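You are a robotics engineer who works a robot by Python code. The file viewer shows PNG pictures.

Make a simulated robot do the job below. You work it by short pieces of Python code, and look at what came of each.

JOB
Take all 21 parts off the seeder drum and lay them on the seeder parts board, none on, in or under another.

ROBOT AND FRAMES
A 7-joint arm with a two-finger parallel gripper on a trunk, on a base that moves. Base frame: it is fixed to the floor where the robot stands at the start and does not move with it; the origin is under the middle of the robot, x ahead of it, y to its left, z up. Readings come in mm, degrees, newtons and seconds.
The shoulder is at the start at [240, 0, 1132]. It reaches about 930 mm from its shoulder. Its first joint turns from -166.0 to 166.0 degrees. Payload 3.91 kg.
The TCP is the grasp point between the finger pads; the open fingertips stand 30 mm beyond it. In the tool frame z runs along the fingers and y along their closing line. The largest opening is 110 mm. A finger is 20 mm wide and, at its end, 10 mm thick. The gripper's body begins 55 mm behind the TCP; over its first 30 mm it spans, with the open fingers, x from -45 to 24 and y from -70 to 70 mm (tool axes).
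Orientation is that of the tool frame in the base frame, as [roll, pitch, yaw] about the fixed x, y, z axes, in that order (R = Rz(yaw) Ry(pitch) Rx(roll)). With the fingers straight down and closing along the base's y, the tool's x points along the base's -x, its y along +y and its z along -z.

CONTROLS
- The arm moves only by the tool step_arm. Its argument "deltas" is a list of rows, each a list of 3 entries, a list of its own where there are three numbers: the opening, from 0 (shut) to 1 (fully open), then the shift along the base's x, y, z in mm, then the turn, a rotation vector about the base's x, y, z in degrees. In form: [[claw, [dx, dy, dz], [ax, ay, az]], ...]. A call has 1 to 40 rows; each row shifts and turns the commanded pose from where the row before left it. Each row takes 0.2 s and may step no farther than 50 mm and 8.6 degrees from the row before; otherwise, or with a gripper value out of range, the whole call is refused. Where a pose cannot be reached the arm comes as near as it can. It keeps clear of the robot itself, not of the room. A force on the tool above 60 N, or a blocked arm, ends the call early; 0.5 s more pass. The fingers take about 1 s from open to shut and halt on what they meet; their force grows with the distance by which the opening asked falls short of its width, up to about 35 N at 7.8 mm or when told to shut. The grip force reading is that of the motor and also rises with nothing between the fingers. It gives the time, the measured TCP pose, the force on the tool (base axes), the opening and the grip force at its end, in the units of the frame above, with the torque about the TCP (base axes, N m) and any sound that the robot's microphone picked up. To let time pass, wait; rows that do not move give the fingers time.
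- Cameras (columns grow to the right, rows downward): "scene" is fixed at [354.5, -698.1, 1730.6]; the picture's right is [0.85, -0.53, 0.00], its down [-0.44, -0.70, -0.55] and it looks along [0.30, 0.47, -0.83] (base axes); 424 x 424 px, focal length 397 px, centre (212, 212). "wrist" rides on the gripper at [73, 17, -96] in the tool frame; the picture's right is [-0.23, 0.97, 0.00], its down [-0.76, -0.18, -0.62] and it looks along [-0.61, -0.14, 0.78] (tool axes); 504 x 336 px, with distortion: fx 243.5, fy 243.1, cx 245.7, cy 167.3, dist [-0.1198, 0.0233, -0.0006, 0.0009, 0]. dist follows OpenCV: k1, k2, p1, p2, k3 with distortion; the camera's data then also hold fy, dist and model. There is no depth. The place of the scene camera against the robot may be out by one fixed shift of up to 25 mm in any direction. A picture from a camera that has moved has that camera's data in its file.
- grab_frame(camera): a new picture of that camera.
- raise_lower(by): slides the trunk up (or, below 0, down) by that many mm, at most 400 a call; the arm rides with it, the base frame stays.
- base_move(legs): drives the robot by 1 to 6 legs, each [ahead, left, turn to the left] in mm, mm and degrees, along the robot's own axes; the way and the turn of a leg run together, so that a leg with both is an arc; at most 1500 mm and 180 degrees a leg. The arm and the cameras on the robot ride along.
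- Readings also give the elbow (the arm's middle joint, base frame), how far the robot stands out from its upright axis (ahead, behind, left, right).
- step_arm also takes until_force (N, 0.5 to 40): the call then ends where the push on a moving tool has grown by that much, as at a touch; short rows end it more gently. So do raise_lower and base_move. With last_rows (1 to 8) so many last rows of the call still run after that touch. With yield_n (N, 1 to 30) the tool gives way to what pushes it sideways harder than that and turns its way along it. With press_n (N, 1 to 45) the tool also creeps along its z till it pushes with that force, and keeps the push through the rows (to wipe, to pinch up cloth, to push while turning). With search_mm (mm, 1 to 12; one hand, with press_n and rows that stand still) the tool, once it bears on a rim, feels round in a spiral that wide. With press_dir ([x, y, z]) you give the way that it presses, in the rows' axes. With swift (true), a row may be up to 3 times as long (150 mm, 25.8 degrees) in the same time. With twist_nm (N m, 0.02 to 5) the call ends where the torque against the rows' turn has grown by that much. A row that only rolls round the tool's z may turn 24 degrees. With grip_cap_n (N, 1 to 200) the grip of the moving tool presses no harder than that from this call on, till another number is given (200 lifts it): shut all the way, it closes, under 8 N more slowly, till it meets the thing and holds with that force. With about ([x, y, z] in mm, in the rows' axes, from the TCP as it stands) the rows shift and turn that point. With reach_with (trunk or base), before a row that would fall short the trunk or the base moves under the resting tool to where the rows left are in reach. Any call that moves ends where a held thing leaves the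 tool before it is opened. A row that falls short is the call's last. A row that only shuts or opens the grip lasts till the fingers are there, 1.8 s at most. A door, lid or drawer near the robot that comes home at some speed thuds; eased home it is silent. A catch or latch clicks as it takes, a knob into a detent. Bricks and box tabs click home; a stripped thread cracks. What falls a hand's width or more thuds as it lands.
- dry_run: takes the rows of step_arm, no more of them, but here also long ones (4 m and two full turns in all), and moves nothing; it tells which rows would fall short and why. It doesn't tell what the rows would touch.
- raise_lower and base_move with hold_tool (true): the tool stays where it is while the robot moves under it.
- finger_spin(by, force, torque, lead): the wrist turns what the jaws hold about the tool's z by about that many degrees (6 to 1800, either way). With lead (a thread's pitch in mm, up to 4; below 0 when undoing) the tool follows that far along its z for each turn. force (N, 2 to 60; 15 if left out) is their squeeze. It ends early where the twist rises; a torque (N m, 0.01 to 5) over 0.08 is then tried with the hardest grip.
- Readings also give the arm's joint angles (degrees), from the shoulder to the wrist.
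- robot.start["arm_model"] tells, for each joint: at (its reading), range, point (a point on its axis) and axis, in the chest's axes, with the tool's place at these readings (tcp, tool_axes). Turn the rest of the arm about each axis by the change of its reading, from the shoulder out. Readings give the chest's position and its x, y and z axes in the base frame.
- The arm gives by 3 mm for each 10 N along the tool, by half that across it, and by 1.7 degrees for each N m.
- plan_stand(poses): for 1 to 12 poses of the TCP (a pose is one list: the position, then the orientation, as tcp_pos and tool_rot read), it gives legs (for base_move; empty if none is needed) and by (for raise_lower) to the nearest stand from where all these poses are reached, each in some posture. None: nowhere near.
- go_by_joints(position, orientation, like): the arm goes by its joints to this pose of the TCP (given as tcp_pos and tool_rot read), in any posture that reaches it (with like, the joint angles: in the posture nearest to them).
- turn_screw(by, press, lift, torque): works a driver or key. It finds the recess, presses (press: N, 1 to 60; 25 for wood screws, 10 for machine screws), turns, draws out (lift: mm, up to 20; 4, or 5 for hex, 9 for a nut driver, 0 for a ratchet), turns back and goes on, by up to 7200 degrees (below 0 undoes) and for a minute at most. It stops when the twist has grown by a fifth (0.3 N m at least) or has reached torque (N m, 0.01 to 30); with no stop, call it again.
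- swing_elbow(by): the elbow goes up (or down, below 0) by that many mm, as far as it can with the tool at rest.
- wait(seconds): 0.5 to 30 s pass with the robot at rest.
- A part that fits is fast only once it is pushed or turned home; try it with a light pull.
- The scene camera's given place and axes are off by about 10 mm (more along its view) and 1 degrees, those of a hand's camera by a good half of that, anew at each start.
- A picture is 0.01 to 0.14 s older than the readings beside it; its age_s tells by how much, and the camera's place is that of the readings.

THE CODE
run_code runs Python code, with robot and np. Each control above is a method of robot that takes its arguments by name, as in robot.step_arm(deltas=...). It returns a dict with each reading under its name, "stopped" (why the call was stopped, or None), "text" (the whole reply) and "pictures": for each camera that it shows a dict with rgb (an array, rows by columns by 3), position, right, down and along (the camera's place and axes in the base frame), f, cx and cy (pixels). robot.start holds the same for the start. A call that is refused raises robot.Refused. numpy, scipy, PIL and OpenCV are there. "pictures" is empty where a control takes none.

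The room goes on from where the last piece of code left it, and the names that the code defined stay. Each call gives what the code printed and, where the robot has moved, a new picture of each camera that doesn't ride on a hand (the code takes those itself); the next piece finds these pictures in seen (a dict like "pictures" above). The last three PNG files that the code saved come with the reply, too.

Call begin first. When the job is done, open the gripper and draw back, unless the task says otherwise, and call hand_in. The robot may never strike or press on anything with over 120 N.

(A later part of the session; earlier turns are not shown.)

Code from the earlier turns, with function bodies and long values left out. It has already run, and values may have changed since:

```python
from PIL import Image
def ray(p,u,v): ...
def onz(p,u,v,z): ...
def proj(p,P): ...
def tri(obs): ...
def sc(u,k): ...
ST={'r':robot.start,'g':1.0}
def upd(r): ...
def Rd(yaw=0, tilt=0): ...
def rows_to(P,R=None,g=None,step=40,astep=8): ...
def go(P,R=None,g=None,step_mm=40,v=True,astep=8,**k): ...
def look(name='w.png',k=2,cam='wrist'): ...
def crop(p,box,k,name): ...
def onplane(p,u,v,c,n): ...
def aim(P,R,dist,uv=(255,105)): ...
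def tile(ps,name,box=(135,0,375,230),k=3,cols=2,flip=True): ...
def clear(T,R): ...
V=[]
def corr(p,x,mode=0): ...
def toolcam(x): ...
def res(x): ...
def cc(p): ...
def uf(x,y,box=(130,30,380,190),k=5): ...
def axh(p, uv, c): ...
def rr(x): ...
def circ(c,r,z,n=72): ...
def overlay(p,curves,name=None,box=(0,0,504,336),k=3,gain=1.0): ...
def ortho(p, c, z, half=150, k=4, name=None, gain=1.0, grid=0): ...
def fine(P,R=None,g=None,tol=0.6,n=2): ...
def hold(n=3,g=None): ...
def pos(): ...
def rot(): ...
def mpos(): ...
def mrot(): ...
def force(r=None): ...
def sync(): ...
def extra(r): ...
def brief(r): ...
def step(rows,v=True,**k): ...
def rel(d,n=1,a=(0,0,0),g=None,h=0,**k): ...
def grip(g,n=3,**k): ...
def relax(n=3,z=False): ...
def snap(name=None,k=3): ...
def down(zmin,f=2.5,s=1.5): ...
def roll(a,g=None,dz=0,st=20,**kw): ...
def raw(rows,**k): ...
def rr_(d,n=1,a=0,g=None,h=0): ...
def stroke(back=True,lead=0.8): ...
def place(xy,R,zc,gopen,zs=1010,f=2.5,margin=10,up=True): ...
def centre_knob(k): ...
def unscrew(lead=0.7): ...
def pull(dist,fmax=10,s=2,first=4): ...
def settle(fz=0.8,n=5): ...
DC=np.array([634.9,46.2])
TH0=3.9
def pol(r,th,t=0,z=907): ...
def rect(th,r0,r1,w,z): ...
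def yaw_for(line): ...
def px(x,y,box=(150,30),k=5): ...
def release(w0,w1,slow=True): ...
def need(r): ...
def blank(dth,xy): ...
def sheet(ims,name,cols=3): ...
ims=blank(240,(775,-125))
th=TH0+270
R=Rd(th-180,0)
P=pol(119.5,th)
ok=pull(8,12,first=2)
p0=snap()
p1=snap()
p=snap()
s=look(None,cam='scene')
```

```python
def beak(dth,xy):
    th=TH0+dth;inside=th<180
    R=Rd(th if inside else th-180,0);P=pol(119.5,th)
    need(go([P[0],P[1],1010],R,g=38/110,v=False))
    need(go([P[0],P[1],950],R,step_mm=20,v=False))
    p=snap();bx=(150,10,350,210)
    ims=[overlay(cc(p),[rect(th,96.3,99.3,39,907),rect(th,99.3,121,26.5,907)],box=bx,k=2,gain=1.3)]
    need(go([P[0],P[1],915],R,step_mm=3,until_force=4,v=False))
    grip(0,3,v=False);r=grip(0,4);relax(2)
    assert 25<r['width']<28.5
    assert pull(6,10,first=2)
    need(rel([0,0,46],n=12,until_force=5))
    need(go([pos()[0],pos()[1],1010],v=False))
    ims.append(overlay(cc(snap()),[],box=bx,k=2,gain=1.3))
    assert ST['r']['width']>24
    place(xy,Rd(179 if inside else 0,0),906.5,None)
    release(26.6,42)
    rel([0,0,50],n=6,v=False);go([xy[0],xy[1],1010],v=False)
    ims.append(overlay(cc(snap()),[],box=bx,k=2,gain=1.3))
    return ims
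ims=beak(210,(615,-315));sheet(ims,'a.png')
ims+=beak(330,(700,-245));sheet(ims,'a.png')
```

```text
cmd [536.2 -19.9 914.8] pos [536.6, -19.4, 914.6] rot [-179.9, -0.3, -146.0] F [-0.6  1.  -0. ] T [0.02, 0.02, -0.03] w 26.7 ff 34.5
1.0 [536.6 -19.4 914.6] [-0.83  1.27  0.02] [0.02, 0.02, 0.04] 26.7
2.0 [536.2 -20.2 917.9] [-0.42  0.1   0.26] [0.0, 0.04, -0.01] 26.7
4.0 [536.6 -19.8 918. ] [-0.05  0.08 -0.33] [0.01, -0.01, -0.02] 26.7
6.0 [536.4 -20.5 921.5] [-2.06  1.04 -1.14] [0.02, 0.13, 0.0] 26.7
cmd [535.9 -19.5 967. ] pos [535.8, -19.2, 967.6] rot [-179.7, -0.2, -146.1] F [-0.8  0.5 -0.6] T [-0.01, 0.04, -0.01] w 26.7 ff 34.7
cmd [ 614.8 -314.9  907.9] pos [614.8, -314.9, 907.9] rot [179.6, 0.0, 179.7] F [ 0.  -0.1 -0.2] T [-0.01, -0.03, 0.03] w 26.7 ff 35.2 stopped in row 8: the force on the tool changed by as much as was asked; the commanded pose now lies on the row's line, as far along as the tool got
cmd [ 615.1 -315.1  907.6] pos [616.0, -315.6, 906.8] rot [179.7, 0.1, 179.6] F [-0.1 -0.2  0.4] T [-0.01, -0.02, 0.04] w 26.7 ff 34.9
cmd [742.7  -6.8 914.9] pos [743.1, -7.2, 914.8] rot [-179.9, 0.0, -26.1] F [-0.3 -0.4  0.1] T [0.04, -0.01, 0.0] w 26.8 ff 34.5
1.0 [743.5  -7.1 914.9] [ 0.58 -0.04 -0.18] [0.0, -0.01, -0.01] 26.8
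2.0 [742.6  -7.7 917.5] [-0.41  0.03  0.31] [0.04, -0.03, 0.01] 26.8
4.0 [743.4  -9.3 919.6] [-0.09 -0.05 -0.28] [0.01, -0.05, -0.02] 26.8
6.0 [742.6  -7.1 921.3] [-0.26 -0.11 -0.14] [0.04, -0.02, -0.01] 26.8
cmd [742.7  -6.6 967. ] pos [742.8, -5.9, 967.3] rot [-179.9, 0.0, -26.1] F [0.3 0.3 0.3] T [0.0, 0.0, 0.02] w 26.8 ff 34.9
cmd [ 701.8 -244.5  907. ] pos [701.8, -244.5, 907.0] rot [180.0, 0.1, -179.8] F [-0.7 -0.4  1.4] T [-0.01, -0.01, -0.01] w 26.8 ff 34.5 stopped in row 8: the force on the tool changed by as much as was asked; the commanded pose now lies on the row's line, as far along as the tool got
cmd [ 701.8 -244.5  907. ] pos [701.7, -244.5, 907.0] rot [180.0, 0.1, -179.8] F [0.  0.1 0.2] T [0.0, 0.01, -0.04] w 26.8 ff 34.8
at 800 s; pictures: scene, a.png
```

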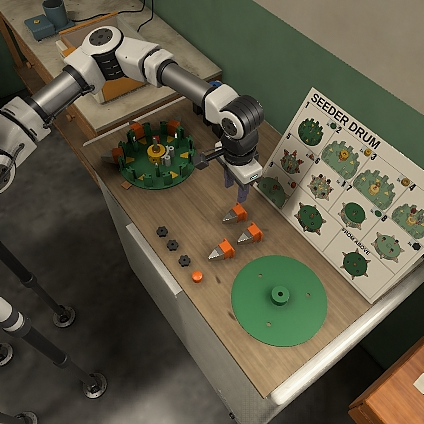

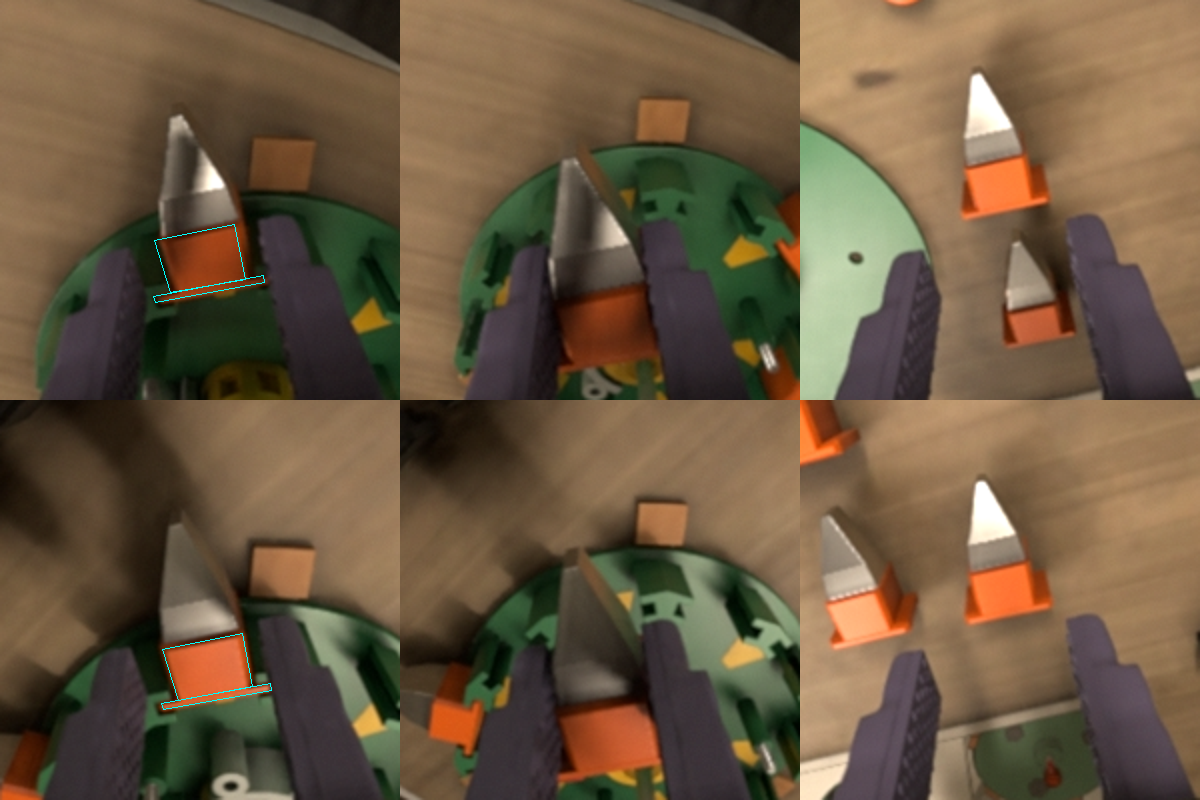

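```python
place.__defaults__=(1030,2.5,10,True)
ims=beak(30,(615,-245));sheet(ims,'a.png')
ims+=beak(90,(700,-178));sheet(ims,'a.png')
ims+=beak(150,(615,-178));sheet(ims,'a.png')
```

```text
cmd [734.6 112.6 915.1] pos [735.0, 112.5, 915.1] rot [179.9, -0.3, -146.4] F [0.4 0.  0.3] T [0.04, 0.01, 0.02] w 27.1 ff 34.7
1.0 [734.4 111.3 915.1] [ 0.08 -0.51 -0.1 ] [0.0, 0.02, 0.0] 27.1
2.0 [733.8 113.5 915.9] [-0.25  0.07 -0.04] [-0.02, 0.0, 0.02] 27.1
4.0 [734.  112.5 918.3] [ 1.72  1.5  -0.99] [0.07, -0.12, -0.01] 27.1
6.0 [734.9 112.  920.5] [ 0.31 -0.39 -0.22] [0.0, 0.03, 0.02] 27.1
cmd [734.6 112.3 967.1] pos [734.0, 110.8, 967.2] rot [179.8, -0.2, -146.2] F [0.1 0.3 0.2] T [-0.03, 0.04, -0.02] w 27.1 ff 35.3
cmd [ 613.8 -244.8  908.4] pos [613.8, -244.8, 908.4] rot [-180.0, 0.1, -1.3] F [ 0.7 -0.5  1. ] T [0.02, -0.04, -0.01] w 27.1 ff 34.8 stopped in row 8: the force on the tool changed by as much as was asked; the commanded pose now lies on the row's line, as far along as the tool got
cmd [ 613.8 -244.8  908.4] pos [613.8, -244.8, 908.4] rot [-180.0, 0.1, -1.3] F [0.1 0.1 0.3] T [-0.01, -0.03, 0.01] w 27.1 ff 35.4
cmd [626.  165.  914.2] pos [625.5, 164.7, 913.6] rot [179.9, 0.0, -86.2] F [ 0.3 -0.1  0. ] T [-0.02, 0.01, 0.01] w 26.9 ff 34.8
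1.0 [626.  164.  915.1] [-0.18  0.28  0.06] [-0.02, 0.0, -0.03] 26.9
2.0 [625.9 164.1 915.5] [ 2.21 -1.36 -0.85] [0.04, -0.05, 0.05] 26.9
4.0 [626.7 164.3 917.9] [ 0.05  0.53 -0.39] [0.02, 0.0, 0.01] 26.9
6.0 [626.8 164.3 920. ] [-0.28  0.46 -0.26] [-0.01, 0.02, -0.03] 26.9
cmd [626.6 164.8 966.1] pos [627.4, 164.5, 965.9] rot [179.9, 0.1, -86.2] F [-0.2 -0.2 -0.5] T [0.0, 0.0, 0.03] w 26.9 ff 35.1
cmd [ 700.2 -178.7  906.7] pos [700.2, -178.7, 906.7] rot [-179.8, 0.0, -0.7] F [0.4 1.  0.6] T [0.03, 0.01, -0.01] w 26.9 ff 34.3 stopped in row 9: the force on the tool changed by as much as was asked; the commanded pose now lies on the row's line, as far along as the tool got
cmd [ 700.2 -178.7  906.7] pos [700.2, -178.7, 906.7] rot [-179.8, 0.0, -0.8] F [ 0.3 -0.1  0.2] T [-0.05, 0.03, 0.0] w 26.9 ff 35.0
cmd [527.7  99.2 914.6] pos [527.8, 99.5, 914.3] rot [179.7, 0.0, -26.1] F [-0.2  0.3 -0. ] T [-0.03, 0.01, 0.0] w 26.8 ff 35.5
1.0 [526.9  99.2 916. ] [-0.15  0.02 -0.31] [0.03, -0.01, 0.02] 26.8
2.0 [527.8  98.7 916.7] [ 0.15  0.27 -0.16] [0.01, -0.01, 0.02] 26.8
4.0 [528.   98.6 919.4] [-0.34  0.06 -0.44] [0.05, 0.02, -0.01] 26.8
6.0 [527.6  98.3 921.2] [ 0.08 -0.2  -0.32] [-0.01, 0.0, 0.03] 26.8
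cmd [527.5  99.1 966.5] pos [526.7, 98.7, 966.2] rot [179.8, 0.0, -26.1] F [-0.1 -0.1  0.1] T [0.01, 0.0, -0.01] w 26.8 ff 34.6
cmd [ 614.1 -177.1  907.1] pos [614.1, -177.1, 907.1] rot [-179.7, 0.0, -0.9] F [ 0.3 -0.5 -0.4] T [0.02, 0.0, -0.02] w 26.8 ff 34.9 stopped in row 8: the force on the tool changed by as much as was asked; the commanded pose now lies on the row's line, as far along as the tool got
cmd [ 614.1 -177.1  907.1] pos [614.1, -177.1, 907.1] rot [-179.7, 0.0, -0.9] F [0.  0.  0.4] T [-0.02, 0.0, -0.01] w 26.8 ff 35.3
at 894 s; pictures: scene, a.png
```

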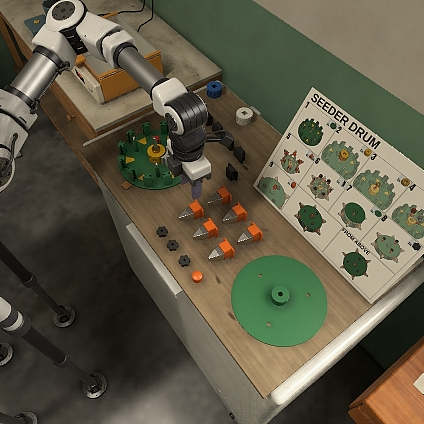

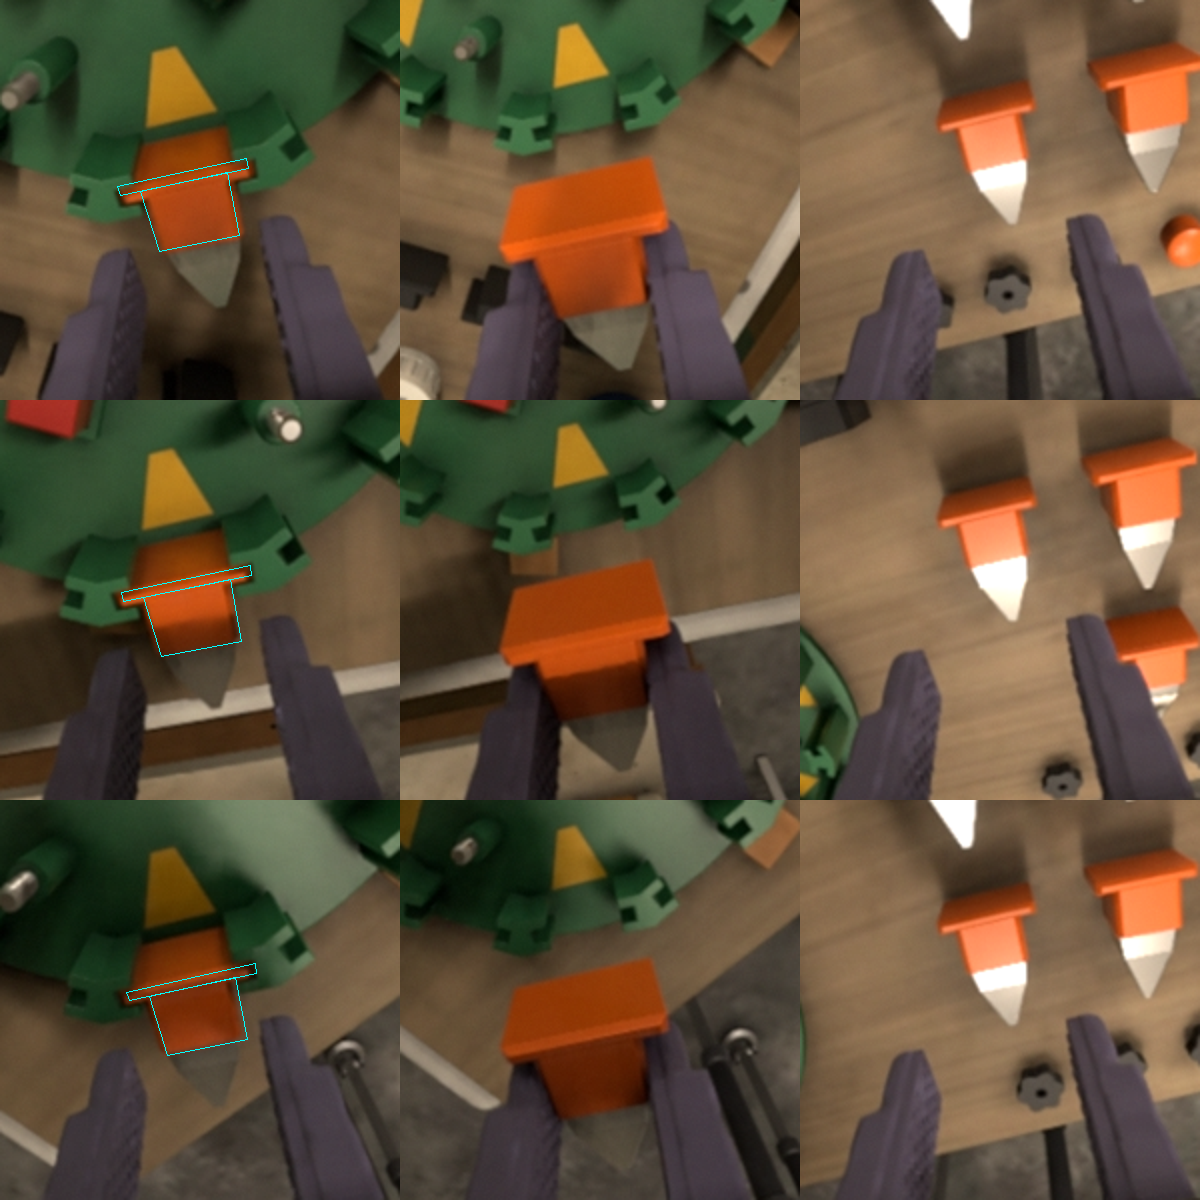

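```python
IV=[]
go([615,-100,1040],Rd(179,0),g=1,v=False)
for yaw,tilt,dist in [(155,25,250),(155,-15,215),(65,-15,215),(65,25,250),(-25,10,230),(245,15,240)]:
    R=Rd(yaw,tilt);T=aim([634.9,46.2,897],R,dist,(255,115))
    tipz=min((T+R.apply(q))[2] for q in [(10,65,30),(-10,-65,30),(10,-65,30),(-10,65,30)])
    d=robot.dry_run(deltas=rows_to(T,R))['text'] if abs(yaw-245)>1 else 'every row'
    print(yaw,T.round(),round(tipz),d[:100])
    if 'every row' not in d or tipz<958: continue
    if yaw==245:
        go([635,46,1020],Rd(100,0),v=False);go([635,46,1020],Rd(200,0),v=False)
        d=robot.dry_run(deltas=rows_to(T,R))['text']
        if 'every row' not in d: print(d);continue
    r=go(T,R,v=False)
    if r['stopped']:break
    IV.append(snap())
ims=[overlay(cc(p),[],box=(180,45,330,185),k=5,gain=1.4) for p in IV]
sheet(ims[:4],'a.png',2);sheet(ims[4:],'b.png',2)
```

```text
155 [715.  10. 997.] 965 every row is in reach
155 [633.  51. 995.] 964 every row is in reach
65 [640.  48. 995.] 964 every row is in reach
65 [599. -34. 997.] 965 every row is in reach
-25 [ 591.   64. 1000.] 968 every row is in reach
245 [ 660.  103. 1003.] 971 every row
at 917 s; pictures: scene, a.png, b.png
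```

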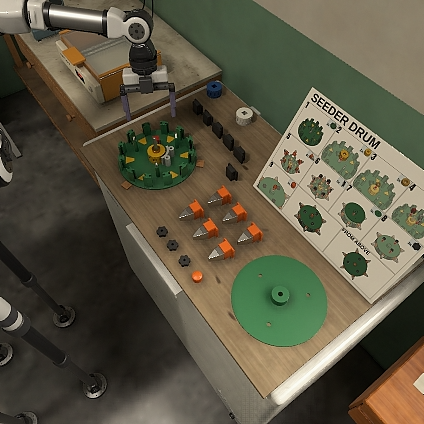

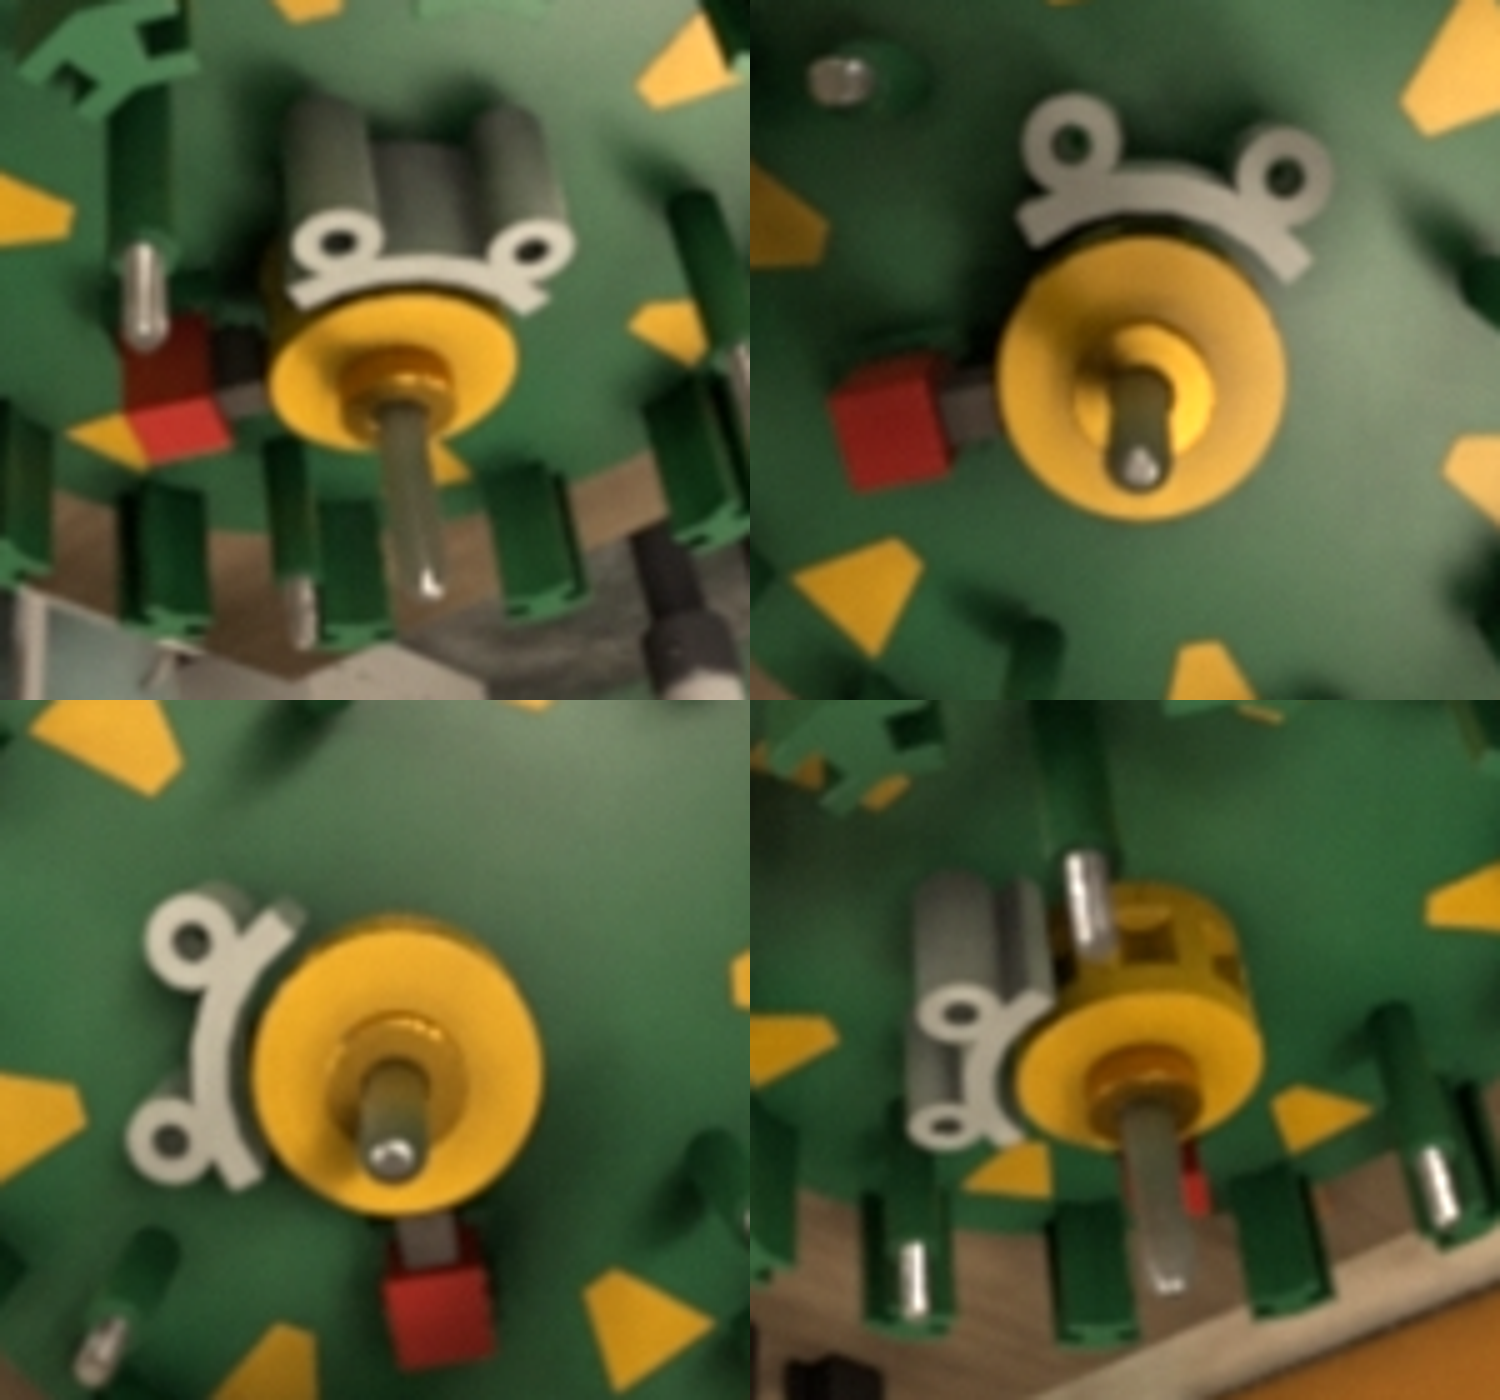

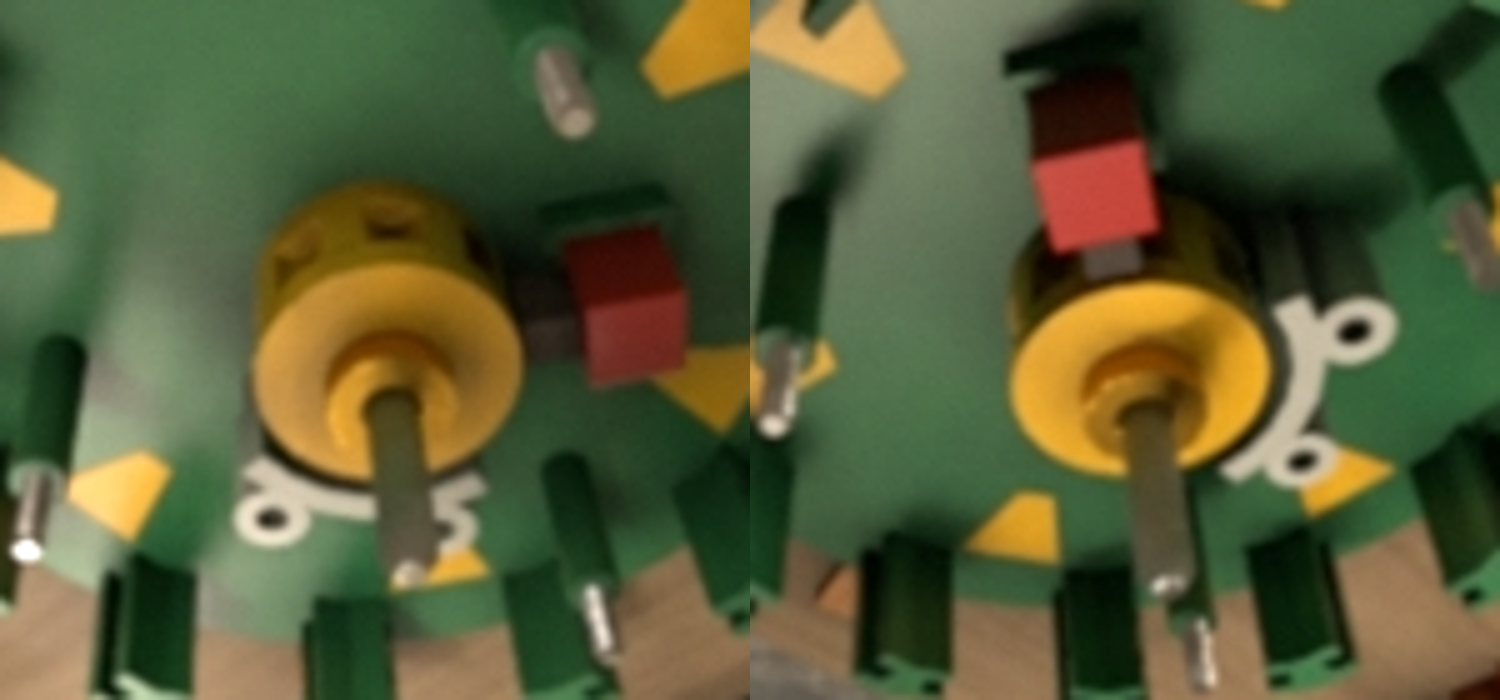

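```python
Q=[cc(p) for p in IV]
def o(i,x,y): return (Q[i],)+px(x,y,(180,45),5)
def rep(n,obs):
    X,e=tri(obs);d=X[:2]-DC;print(n,X,e,'r %.1f th %.1f'%(np.hypot(*d),np.degrees(np.arctan2(d[1],d[0]))));return X
h1=rep('hole1',[o(0,338,242),o(1,321,144),o(2,172,440),o(3,196,426),o(5,552,461)])
h2=rep('hole2',[o(0,531,251),o(1,534,177),o(2,191,241),o(3,210,313),o(4,271,519)])
# in view 5 the holes may be swapped; check
rep('hole1 w/o5',[o(0,338,242),o(1,321,144),o(2,172,440),o(3,196,426)])
rep('hole2 w/o4',[o(0,531,251),o(1,534,177),o(2,191,241),o(3,210,313)])
ra=rep('red outer a',[o(0,127,413),o(1,80,399),o(2,401,668),o(4,686,371),o(5,394,139)])
rb=rep('red outer b',[o(0,146,464),o(1,107,492),o(2,495,651),o(4,686,288),o(5,283,159)])
rc=rep('red inner a',[o(0,213,397),o(1,183,386),o(2,384,590),o(4,592,386),o(5,410,233)])
rd=rep('red inner b',[o(0,233,447),o(1,203,475),o(2,484,572),o(4,583,303),o(5,304,254)])
for i,pts_ in [(0,[(270,385),(517,355)]),(3,[(267,378),(513,355)]),(4,[(253,375),(523,365)]),(5,[(260,385),(522,368)])]:
    print('roller',[axh(Q[i],px(*q,(180,45),5),np.r_[DC,0]) for q in pts_])
for i,pts_ in [(0,[(342,412),(455,398)]),(3,[(337,410),(453,398)]),(4,[(328,411),(458,403)]),(5,[(334,408),(453,398)])]:
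    print('washer',[axh(Q[i],px(*q,(180,45),5),np.r_[DC,0]) for q in pts_])
```

```text
hole1 [669.2  28.8 909.8] [9.8, 5.9, 2.5, 4.3, 16.4] r 38.5 th -26.9
hole2 [648.9   7.6 900.5] [0.1, 0.8, 0.2, 0.7, 0.4] r 41.1 th -70.1
hole1 w/o5 [674.   32.  900.6] [0.1, 0.8, 0.2, 0.7] r 41.6 th -20.0
hole2 w/o4 [649.    7.7 900.6] [0.1, 0.8, 0.2, 0.8] r 41.0 th -69.9
red outer a [667.   91.  902.5] [0.9, 0.4, 0.4, 0.7, 0.3] r 55.1 th 54.4
red outer b [651.2  99.3 902.2] [1.2, 0.8, 0.3, 0.7, 0.4] r 55.5 th 72.9
red inner a [658.8  75.3 903.1] [0.9, 1.1, 1.6, 1.0, 0.5] r 37.7 th 50.6
red inner b [642.8  83.3 902.5] [0.5, 1.1, 1.3, 1.2, 0.6] r 37.9 th 78.0
roller [(np.float64(899.4), np.float64(25.4)), (np.float64(902.0), np.float64(24.3))]
roller [(np.float64(898.7), np.float64(23.9)), (np.float64(903.0), np.float64(25.0))]
roller [(np.float64(898.8), np.float64(24.3)), (np.float64(906.3), np.float64(25.0))]
roller [(np.float64(898.7), np.float64(25.0)), (np.float64(904.6), np.float64(25.2))]
washer [(np.float64(907.1), np.float64(11.7)), (np.float64(908.1), np.float64(10.8))]
washer [(np.float64(907.5), np.float64(10.8)), (np.float64(909.2), np.float64(12.0))]
washer [(np.float64(907.8), np.float64(10.9)), (np.float64(910.5), np.float64(12.4))]
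washer [(np.float64(904.8), np.float64(11.1)), (np.float64(906.7), np.float64(11.5))]
at 917 s; pictures: none, as the robot has not moved
```

```python
th=63.9;P=pol(46,th);R=Rd(63.9,0)
go([650,80,1020],Rd(160,0),g=29/110,v=False)
go([P[0],P[1],1010],R,v=False)
need(go([P[0],P[1],945],R,step_mm=15))
p=snap()
im0=overlay(cc(p),[rect(th,36.7,54.7,18,902.5)],box=(150,10,350,210),k=3,gain=1.3)
need(go([P[0],P[1],917],R,step_mm=2,until_force=4))
grip(0,3,v=False);r=grip(0,4);relax(2)
im1=overlay(cc(snap()),[],box=(150,10,350,210),k=3,gain=1.3)
sheet([im0,im1],'a.png',2)
ok=pull(10,12,first=4);print(ok)
im2=overlay(cc(snap()),[],box=(150,10,350,210),k=3,gain=1.3)
sheet([im0,im1,im2],'a.png',3)
```

```text
cmd [655.   87.7 944.9] pos [654.4, 88.4, 944.6] rot [-179.9, -0.1, -116.4] F [ 0.   0.  -0.2] T [-0.03, -0.03, 0.02] w 29.1 ff 0.0
cmd [655.3  87.8 917.1] pos [655.6, 88.6, 917.3] rot [-179.9, -0.2, -115.7] F [-0.3 -0.1 -1. ] T [-0.01, -0.01, 0.01] w 29.1 ff 0.1
cmd [655.4  88.1 917.1] pos [655.6, 88.6, 917.2] rot [-179.9, -0.2, -115.7] F [ 0.   0.3 -0. ] T [-0.02, 0.0, -0.01] w 16.6 ff 34.1
1.0 [655.9  88.  918.2] [ 0.26  0.14 -0.27] [-0.01, -0.01, -0.02] 16.6
2.0 [654.6  87.9 917.5] [-0.15 -0.04  0.04] [-0.04, -0.01, 0.03] 16.6
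3.0 [654.7  87.1 918.2] [ 0.13 -0.3  -0.24] [0.01, -0.05, 0.0] 16.6
4.0 [654.1  89.4 920.4] [ 0.13  0.1  -0.28] [-0.01, -0.01, -0.02] 16.6
6.0 [654.5  87.4 922.6] [ 0.04  0.2  -0.31] [0.0, 0.01, -0.01] 16.6
8.0 [654.6  87.9 924.9] [ 0.   -0.15 -0.53] [0.0, -0.01, 0.01] 16.6
10.0 [655.4  88.  925.5] [ 0.39 -0.14  0.22] [0.01, 0.0, 0.0] 16.6
True
at 937 s; pictures: scene, a.png
```

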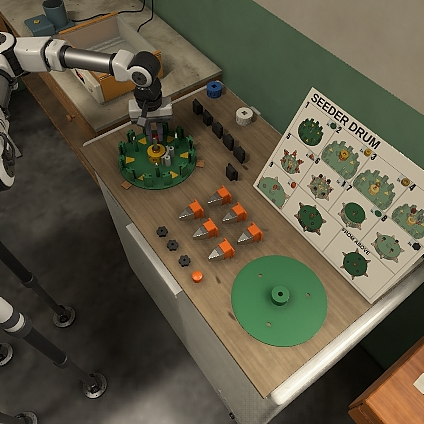

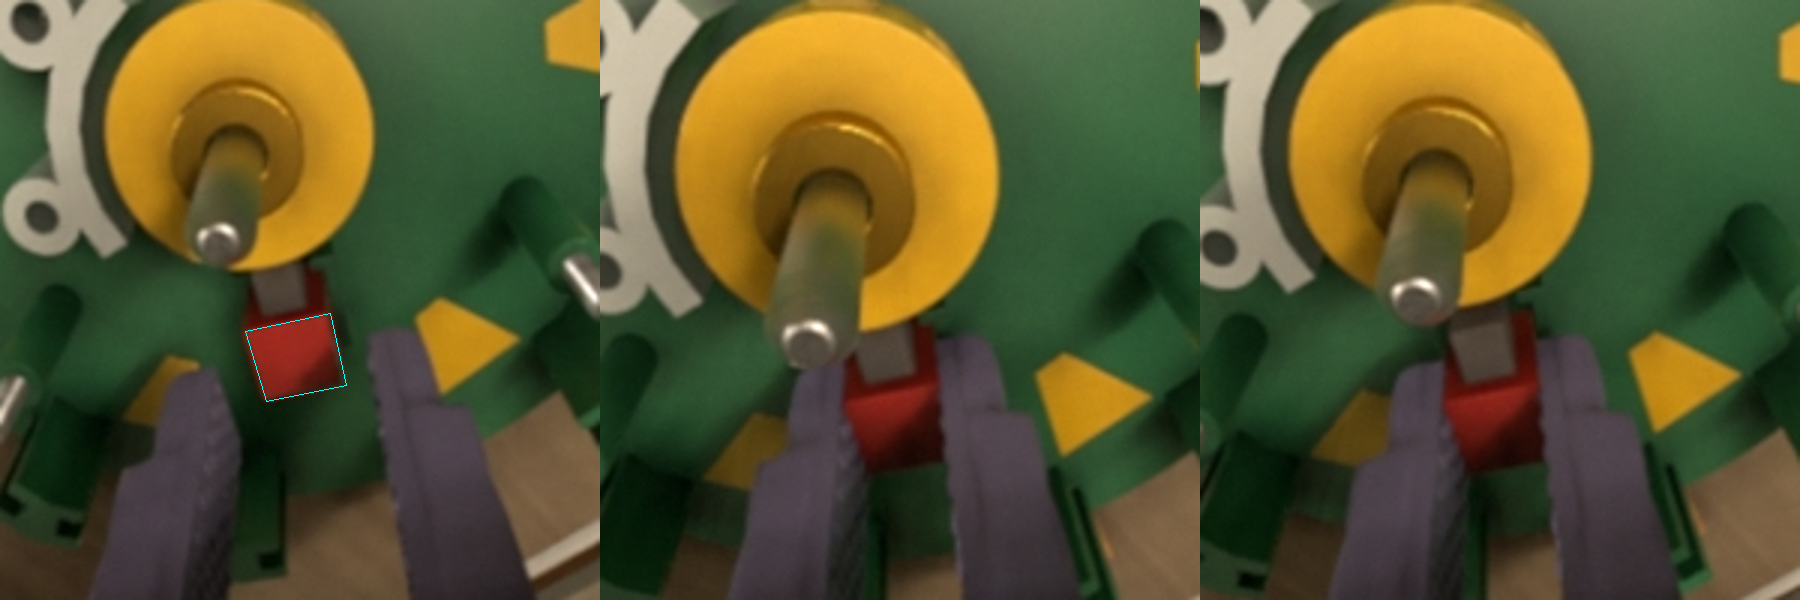

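```python
need(rel([0,0,40],n=10,until_force=5))
place((770,-188),Rd(0,0),909,None)
im0=overlay(cc(snap()),[],box=(150,10,350,210),k=2,gain=1.3)
release(16.6,32)
im1=overlay(cc(snap()),[],box=(150,10,350,210),k=2,gain=1.3)
rel([0,0,50],n=6,v=False);go([770,-188,1010],v=False)
im2=overlay(cc(snap()),[],box=(150,10,350,210),k=2,gain=1.3)
sheet([im0,im1,im2],'a.png',3)
H1=np.array([674,32.]);H2=np.array([649,7.7]);M=(H1+H2)/2;u=(H1-H2)/np.linalg.norm(H1-H2);nn=np.array([u[1],-u[0]])
G=M-nn*3.5;yawg=np.degrees(np.arctan2(u[1],u[0]))+90;print(M,u,nn,G,yawg)
R=Rd(yawg,0)
go([G[0],G[1],1020],R,g=58/110,v=False)
need(go([G[0],G[1],962],R,step_mm=15))
p=snap()
def foot(P,R,w,t,z): return [np.array([[*(np.array(P)+R.apply([x,s*y,0]))[:2],z] for x,y in [(-10,w/2),(10,w/2),(10,w/2+t),(-10,w/2+t),(-10,w/2)]]) for s in (1,-1)]
overlay(cc(p),[circ(H1,7.7,900.6),circ(H2,7.7,900.6)]+foot(np.r_[G,0],R,58,14,905),'b.png',box=(130,10,370,220),k=5,gain=1.3)
```

```text
cmd [655.3  88.4 966.8] pos [655.1, 89.1, 966.0] rot [-179.9, -0.1, -115.7] F [ 1.2  0.4 -0.1] T [-0.01, 0.04, -0.02] w 16.6 ff 35.0
cmd [ 769.3 -189.2  910. ] pos [769.3, -189.2, 910.0] rot [-179.9, -0.1, 179.8] F [ 0.8 -0.3  0.8] T [-0.05, 0.0, -0.02] w 16.6 ff 34.5 stopped in row 10: the force on the tool changed by as much as was asked; the commanded pose now lies on the row's line, as far along as the tool got
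cmd [ 769.3 -189.2  910. ] pos [769.3, -189.2, 910.0] rot [-179.9, -0.1, 179.8] F [ 0.  -0.3  0.3] T [-0.01, 0.04, 0.0] w 16.6 ff 34.8
[661.5   19.85] [0.72 0.7 ] [ 0.7  -0.72] [659.06  22.36] 134.1865243261871
cmd [658.9  22.6 961.7] pos [658.6, 23.4, 960.9] rot [179.8, 0.1, -45.7] F [-0.4  0.1 -0.2] T [-0.01, 0.0, 0.01] w 57.8 ff 0.0
at 960 s; pictures: scene, a.png, b.png
```

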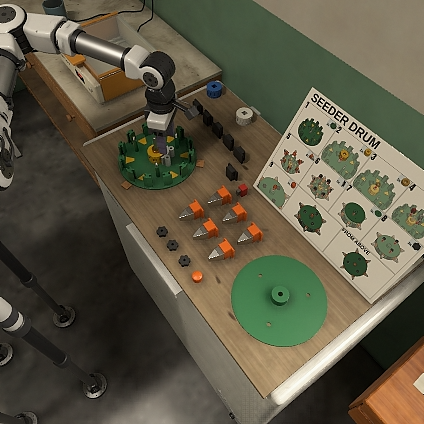

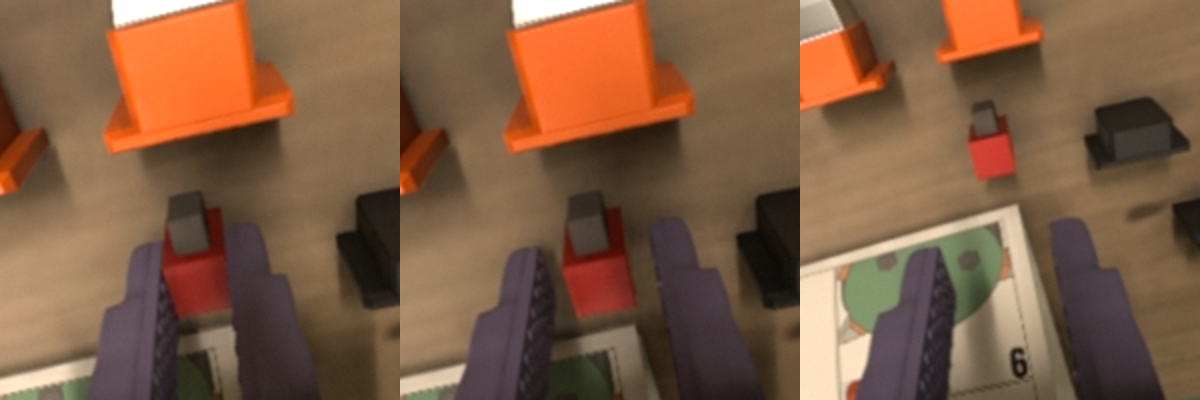

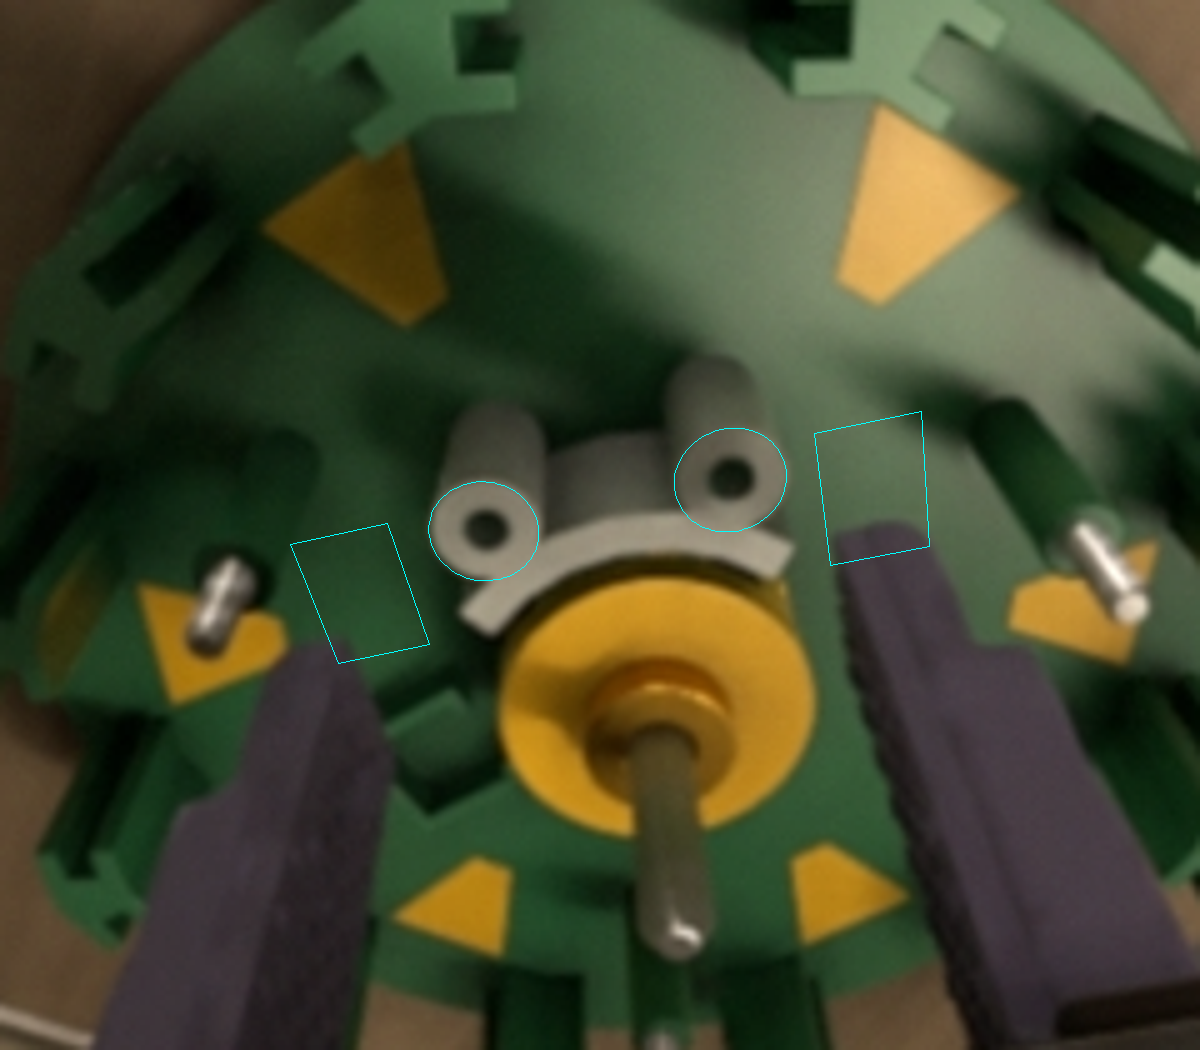

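```python
need(go([G[0],G[1],915],R,step_mm=2,until_force=4))
grip(0,3,v=False);r=grip(0,4);relax(2)
im0=overlay(cc(snap()),[],box=(150,10,350,210),k=3,gain=1.3)
ok=pull(12,12,first=4);print(ok)
im1=overlay(cc(snap()),[],box=(150,10,350,210),k=3,gain=1.3)
sheet([im0,im1],'a.png',2)
```

```text
cmd [659.2  22.1 915. ] pos [659.6, 21.5, 915.1] rot [179.8, 0.0, -45.7] F [-0.5  0.3 -0.6] T [-0.01, 0.01, -0.01] w 57.8 ff 0.1
cmd [659.2  22.1 915. ] pos [657.7, 21.8, 916.4] rot [179.6, 0.0, -46.0] F [-2.5 -3.5  0.1] T [-0.15, 0.1, -0.05] w 49.6 ff 34.8
cmd [658.9  21.7 915. ] pos [657.6, 21.8, 916.3] rot [179.8, 0.1, -45.9] F [-1.6 -2.2 -0.3] T [-0.05, 0.05, -0.04] w 49.6 ff 35.5
cmd [658.7  21.4 915. ] pos [657.6, 21.8, 916.3] rot [179.8, 0.1, -45.9] F [-1.8 -1.9  0. ] T [-0.08, 0.07, -0.01] w 49.6 ff 34.9
1.0 [657.6  21.8 916.8] [-1.57 -2.38 -1.17] [-0.04, 0.05, -0.01] 49.6
2.0 [658.8  21.9 917.6] [-1.27 -2.42 -1.08] [-0.09, 0.05, 0.01] 49.6
3.0 [658.6  21.8 917.9] [-0.51 -0.93 -0.11] [0.01, 0.03, 0.04] 49.6
4.0 [657.5  21.2 919.7] [ 0.05 -0.19 -0.58] [-0.03, -0.01, -0.04] 49.6
6.0 [657.8  22.6 923.2] [-0.23  0.23 -0.28] [0.02, 0.02, -0.02] 49.6
8.0 [657.8  22.8 923.5] [-0.2  -0.08 -0.52] [0.01, -0.01, 0.03] 49.6
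12.0 [659.1  21.2 927.8] [ 0.2  -0.24 -0.37] [-0.03, -0.02, 0.0] 49.6
True
at 979 s; pictures: scene, a.png
```

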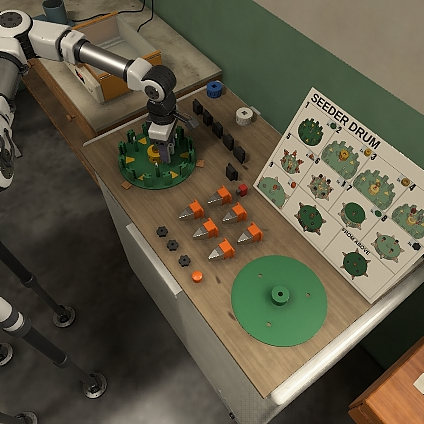

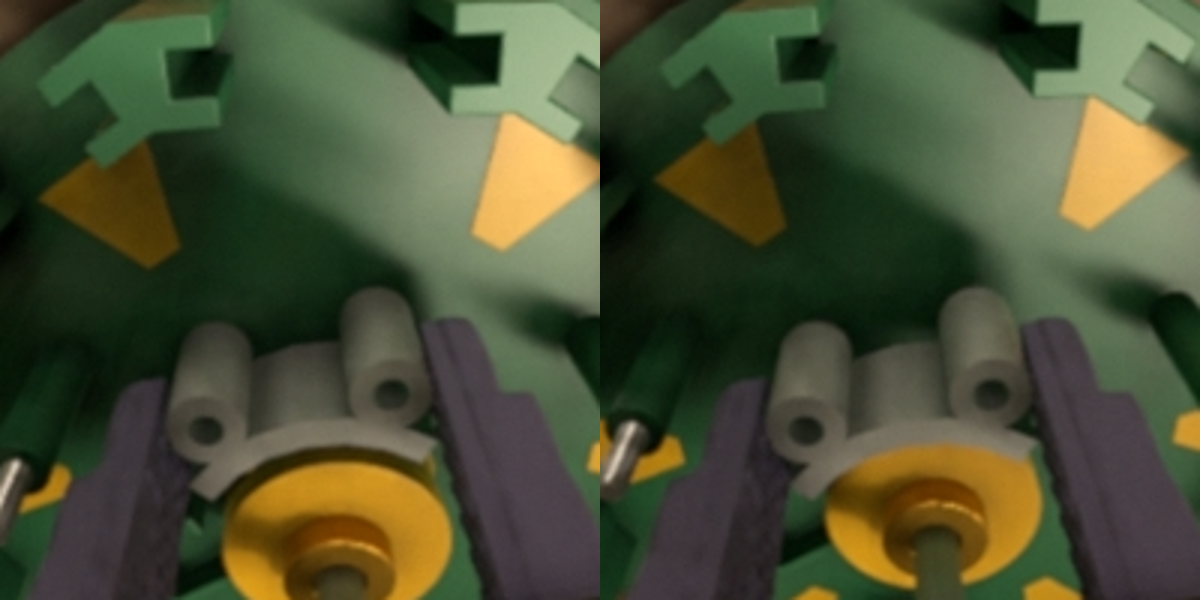

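```python
need(rel([0,0,36],n=12,until_force=5))
place((772,-262),Rd(0,0),908,None)
im0=overlay(cc(snap()),[],box=(150,10,350,210),k=2,gain=1.3)
release(49.6,62)
im1=overlay(cc(snap()),[],box=(150,10,350,210),k=2,gain=1.3)
rel([0,0,50],n=6,v=False);go([772,-262,1010],v=False)
im2=overlay(cc(snap()),[],box=(150,10,350,210),k=2,gain=1.3)
sheet([im0,im1,im2],'a.png',3)
R=Rd(64,0)
go([DC[0],DC[1],1020],R,g=34/110,v=False)
need(go([DC[0],DC[1],960],R,step_mm=10))
p=snap()
overlay(cc(p),[circ(DC,11.5,907.5),circ(DC,11.5,901),circ(DC,24.7,901)],'b.png',box=(150,30,350,220),k=5,gain=1.3)
```

```text
cmd [658.7  20.9 963. ] pos [659.9, 21.1, 963.1] rot [179.9, 0.1, -45.9] F [ 0.6  0.5 -0.9] T [-0.05, -0.01, -0.02] w 49.6 ff 35.2
cmd [ 772.9 -261.8  907.1] pos [772.9, -261.8, 907.1] rot [-180.0, -0.1, -179.8] F [-0.1 -0.4  1.1] T [0.0, 0.03, 0.0] w 49.6 ff 34.9 stopped in row 10: the force on the tool changed by as much as was asked; the commanded pose now lies on the row's line, as far along as the tool got
cmd [ 772.9 -261.8  907.1] pos [772.9, -261.8, 907.0] rot [-180.0, -0.1, -179.8] F [-0.1  0.3 -0.1] T [0.0, -0.02, -0.01] w 49.6 ff 34.8
cmd [635.1  45.8 959.8] pos [635.5, 44.5, 959.3] rot [-179.9, -0.1, -115.9] F [-0.5  0.   0. ] T [0.0, -0.02, -0.02] w 33.7 ff 0.1
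at 1003 s; pictures: scene, a.png, b.png
```

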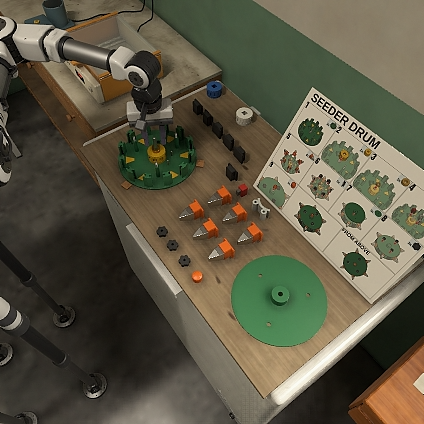

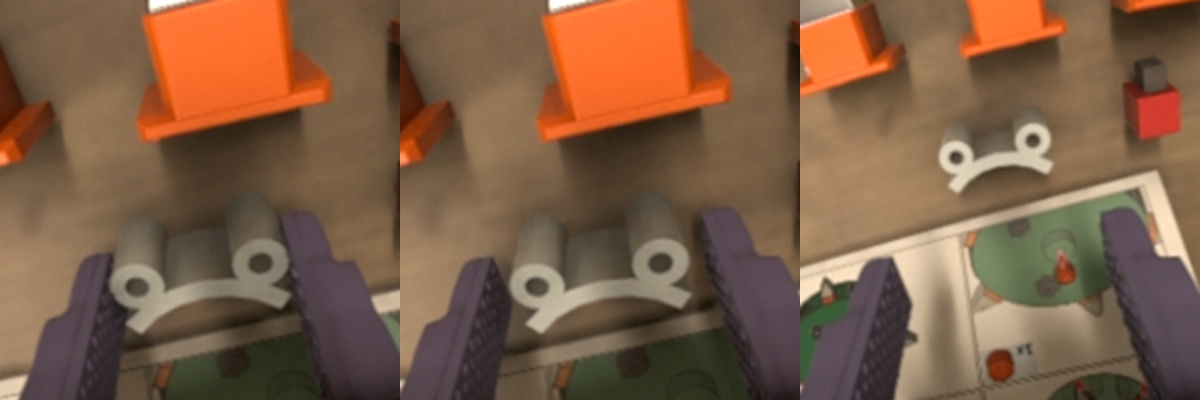

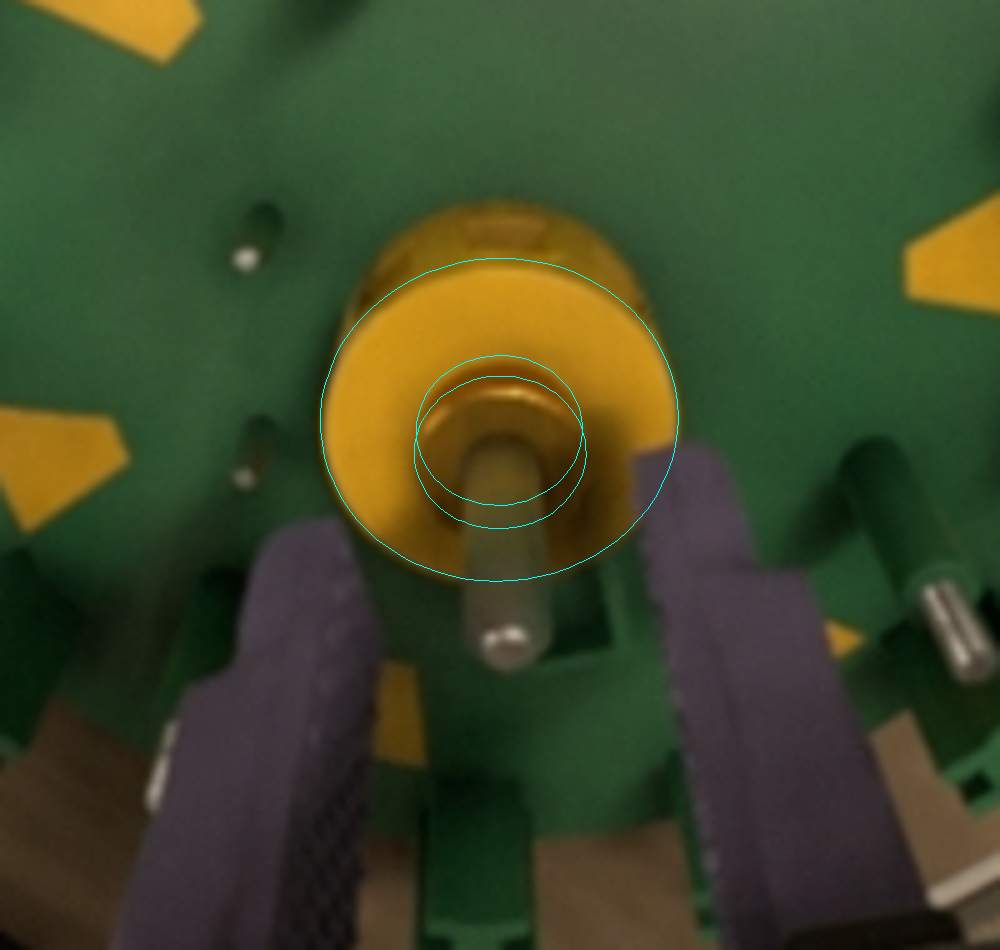

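```python
need(go([DC[0],DC[1]+.5,940],R,step_mm=10))
r=down(926,s=1.0);ZR=pos()[2]-30;print('roller top',ZR)
raw(rr_([0,0,0.6],1,h=3));print(mpos(),force())
grip(0,3,v=False);r=grip(0,4);relax(2)
im0=overlay(cc(snap()),[],box=(150,10,350,210),k=3,gain=1.3)
ok=pull(10,10,first=4);print(ok)
im1=overlay(cc(snap()),[],box=(150,10,350,210),k=3,gain=1.3)
sheet([im0,im1],'a.png',2)
```

```text
cmd [634.6  46.7 939.8] pos [633.6, 46.6, 939.1] rot [179.9, 0.2, -115.9] F [-0.2  0.2  0.5] T [0.01, 0.0, 0.01] w 33.7 ff 0.1
cmd [634.6  46.  930.1] pos [634.6, 46.0, 930.1] rot [179.7, 0.4, -115.9] F [ 0.9 -0.7 -0.2] T [0.0, -0.01, -0.02] w 33.7 ff 0.1 stopped in row 12: the force on the tool changed by as much as was asked; the commanded pose now lies on the row's line, as far along as the tool got
roller top 900.1
[634.6  46.  930.1] [ 0.21 -0.08  0.19]
cmd [634.9  46.2 930.8] pos [635.2, 46.4, 930.9] rot [179.6, 0.4, -115.9] F [0.4 0.1 0.4] T [0.0, 0.04, -0.01] w 22.4 ff 35.6
1.0 [635.2  46.4 930.9] [-0.17  0.04  0.29] [0.02, 0.0, 0.02] 22.4
2.0 [635.2  46.2 932. ] [-0.13 -0.22 -0.03] [0.01, -0.01, 0.04] 22.4
3.0 [634.4  46.3 933.4] [-0.21  0.15 -0.45] [0.01, -0.02, 0.0] 22.4
4.0 [635.   45.3 934.4] [-0.09 -0.13 -0.38] [-0.04, -0.02, 0.0] 22.4
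6.0 [634.9  45.2 936.2] [-0.33 -0.04 -0.03] [-0.02, -0.02, -0.02] 22.4
8.0 [635.5  44.9 939.5] [-0.04 -0.09  0.07] [0.05, -0.01, -0.01] 22.4
10.0 [634.9  45.9 940.2] [-0.02  0.09 -0.51] [0.01, 0.0, 0.03] 22.4
True
at 1017 s; pictures: scene, a.png
```

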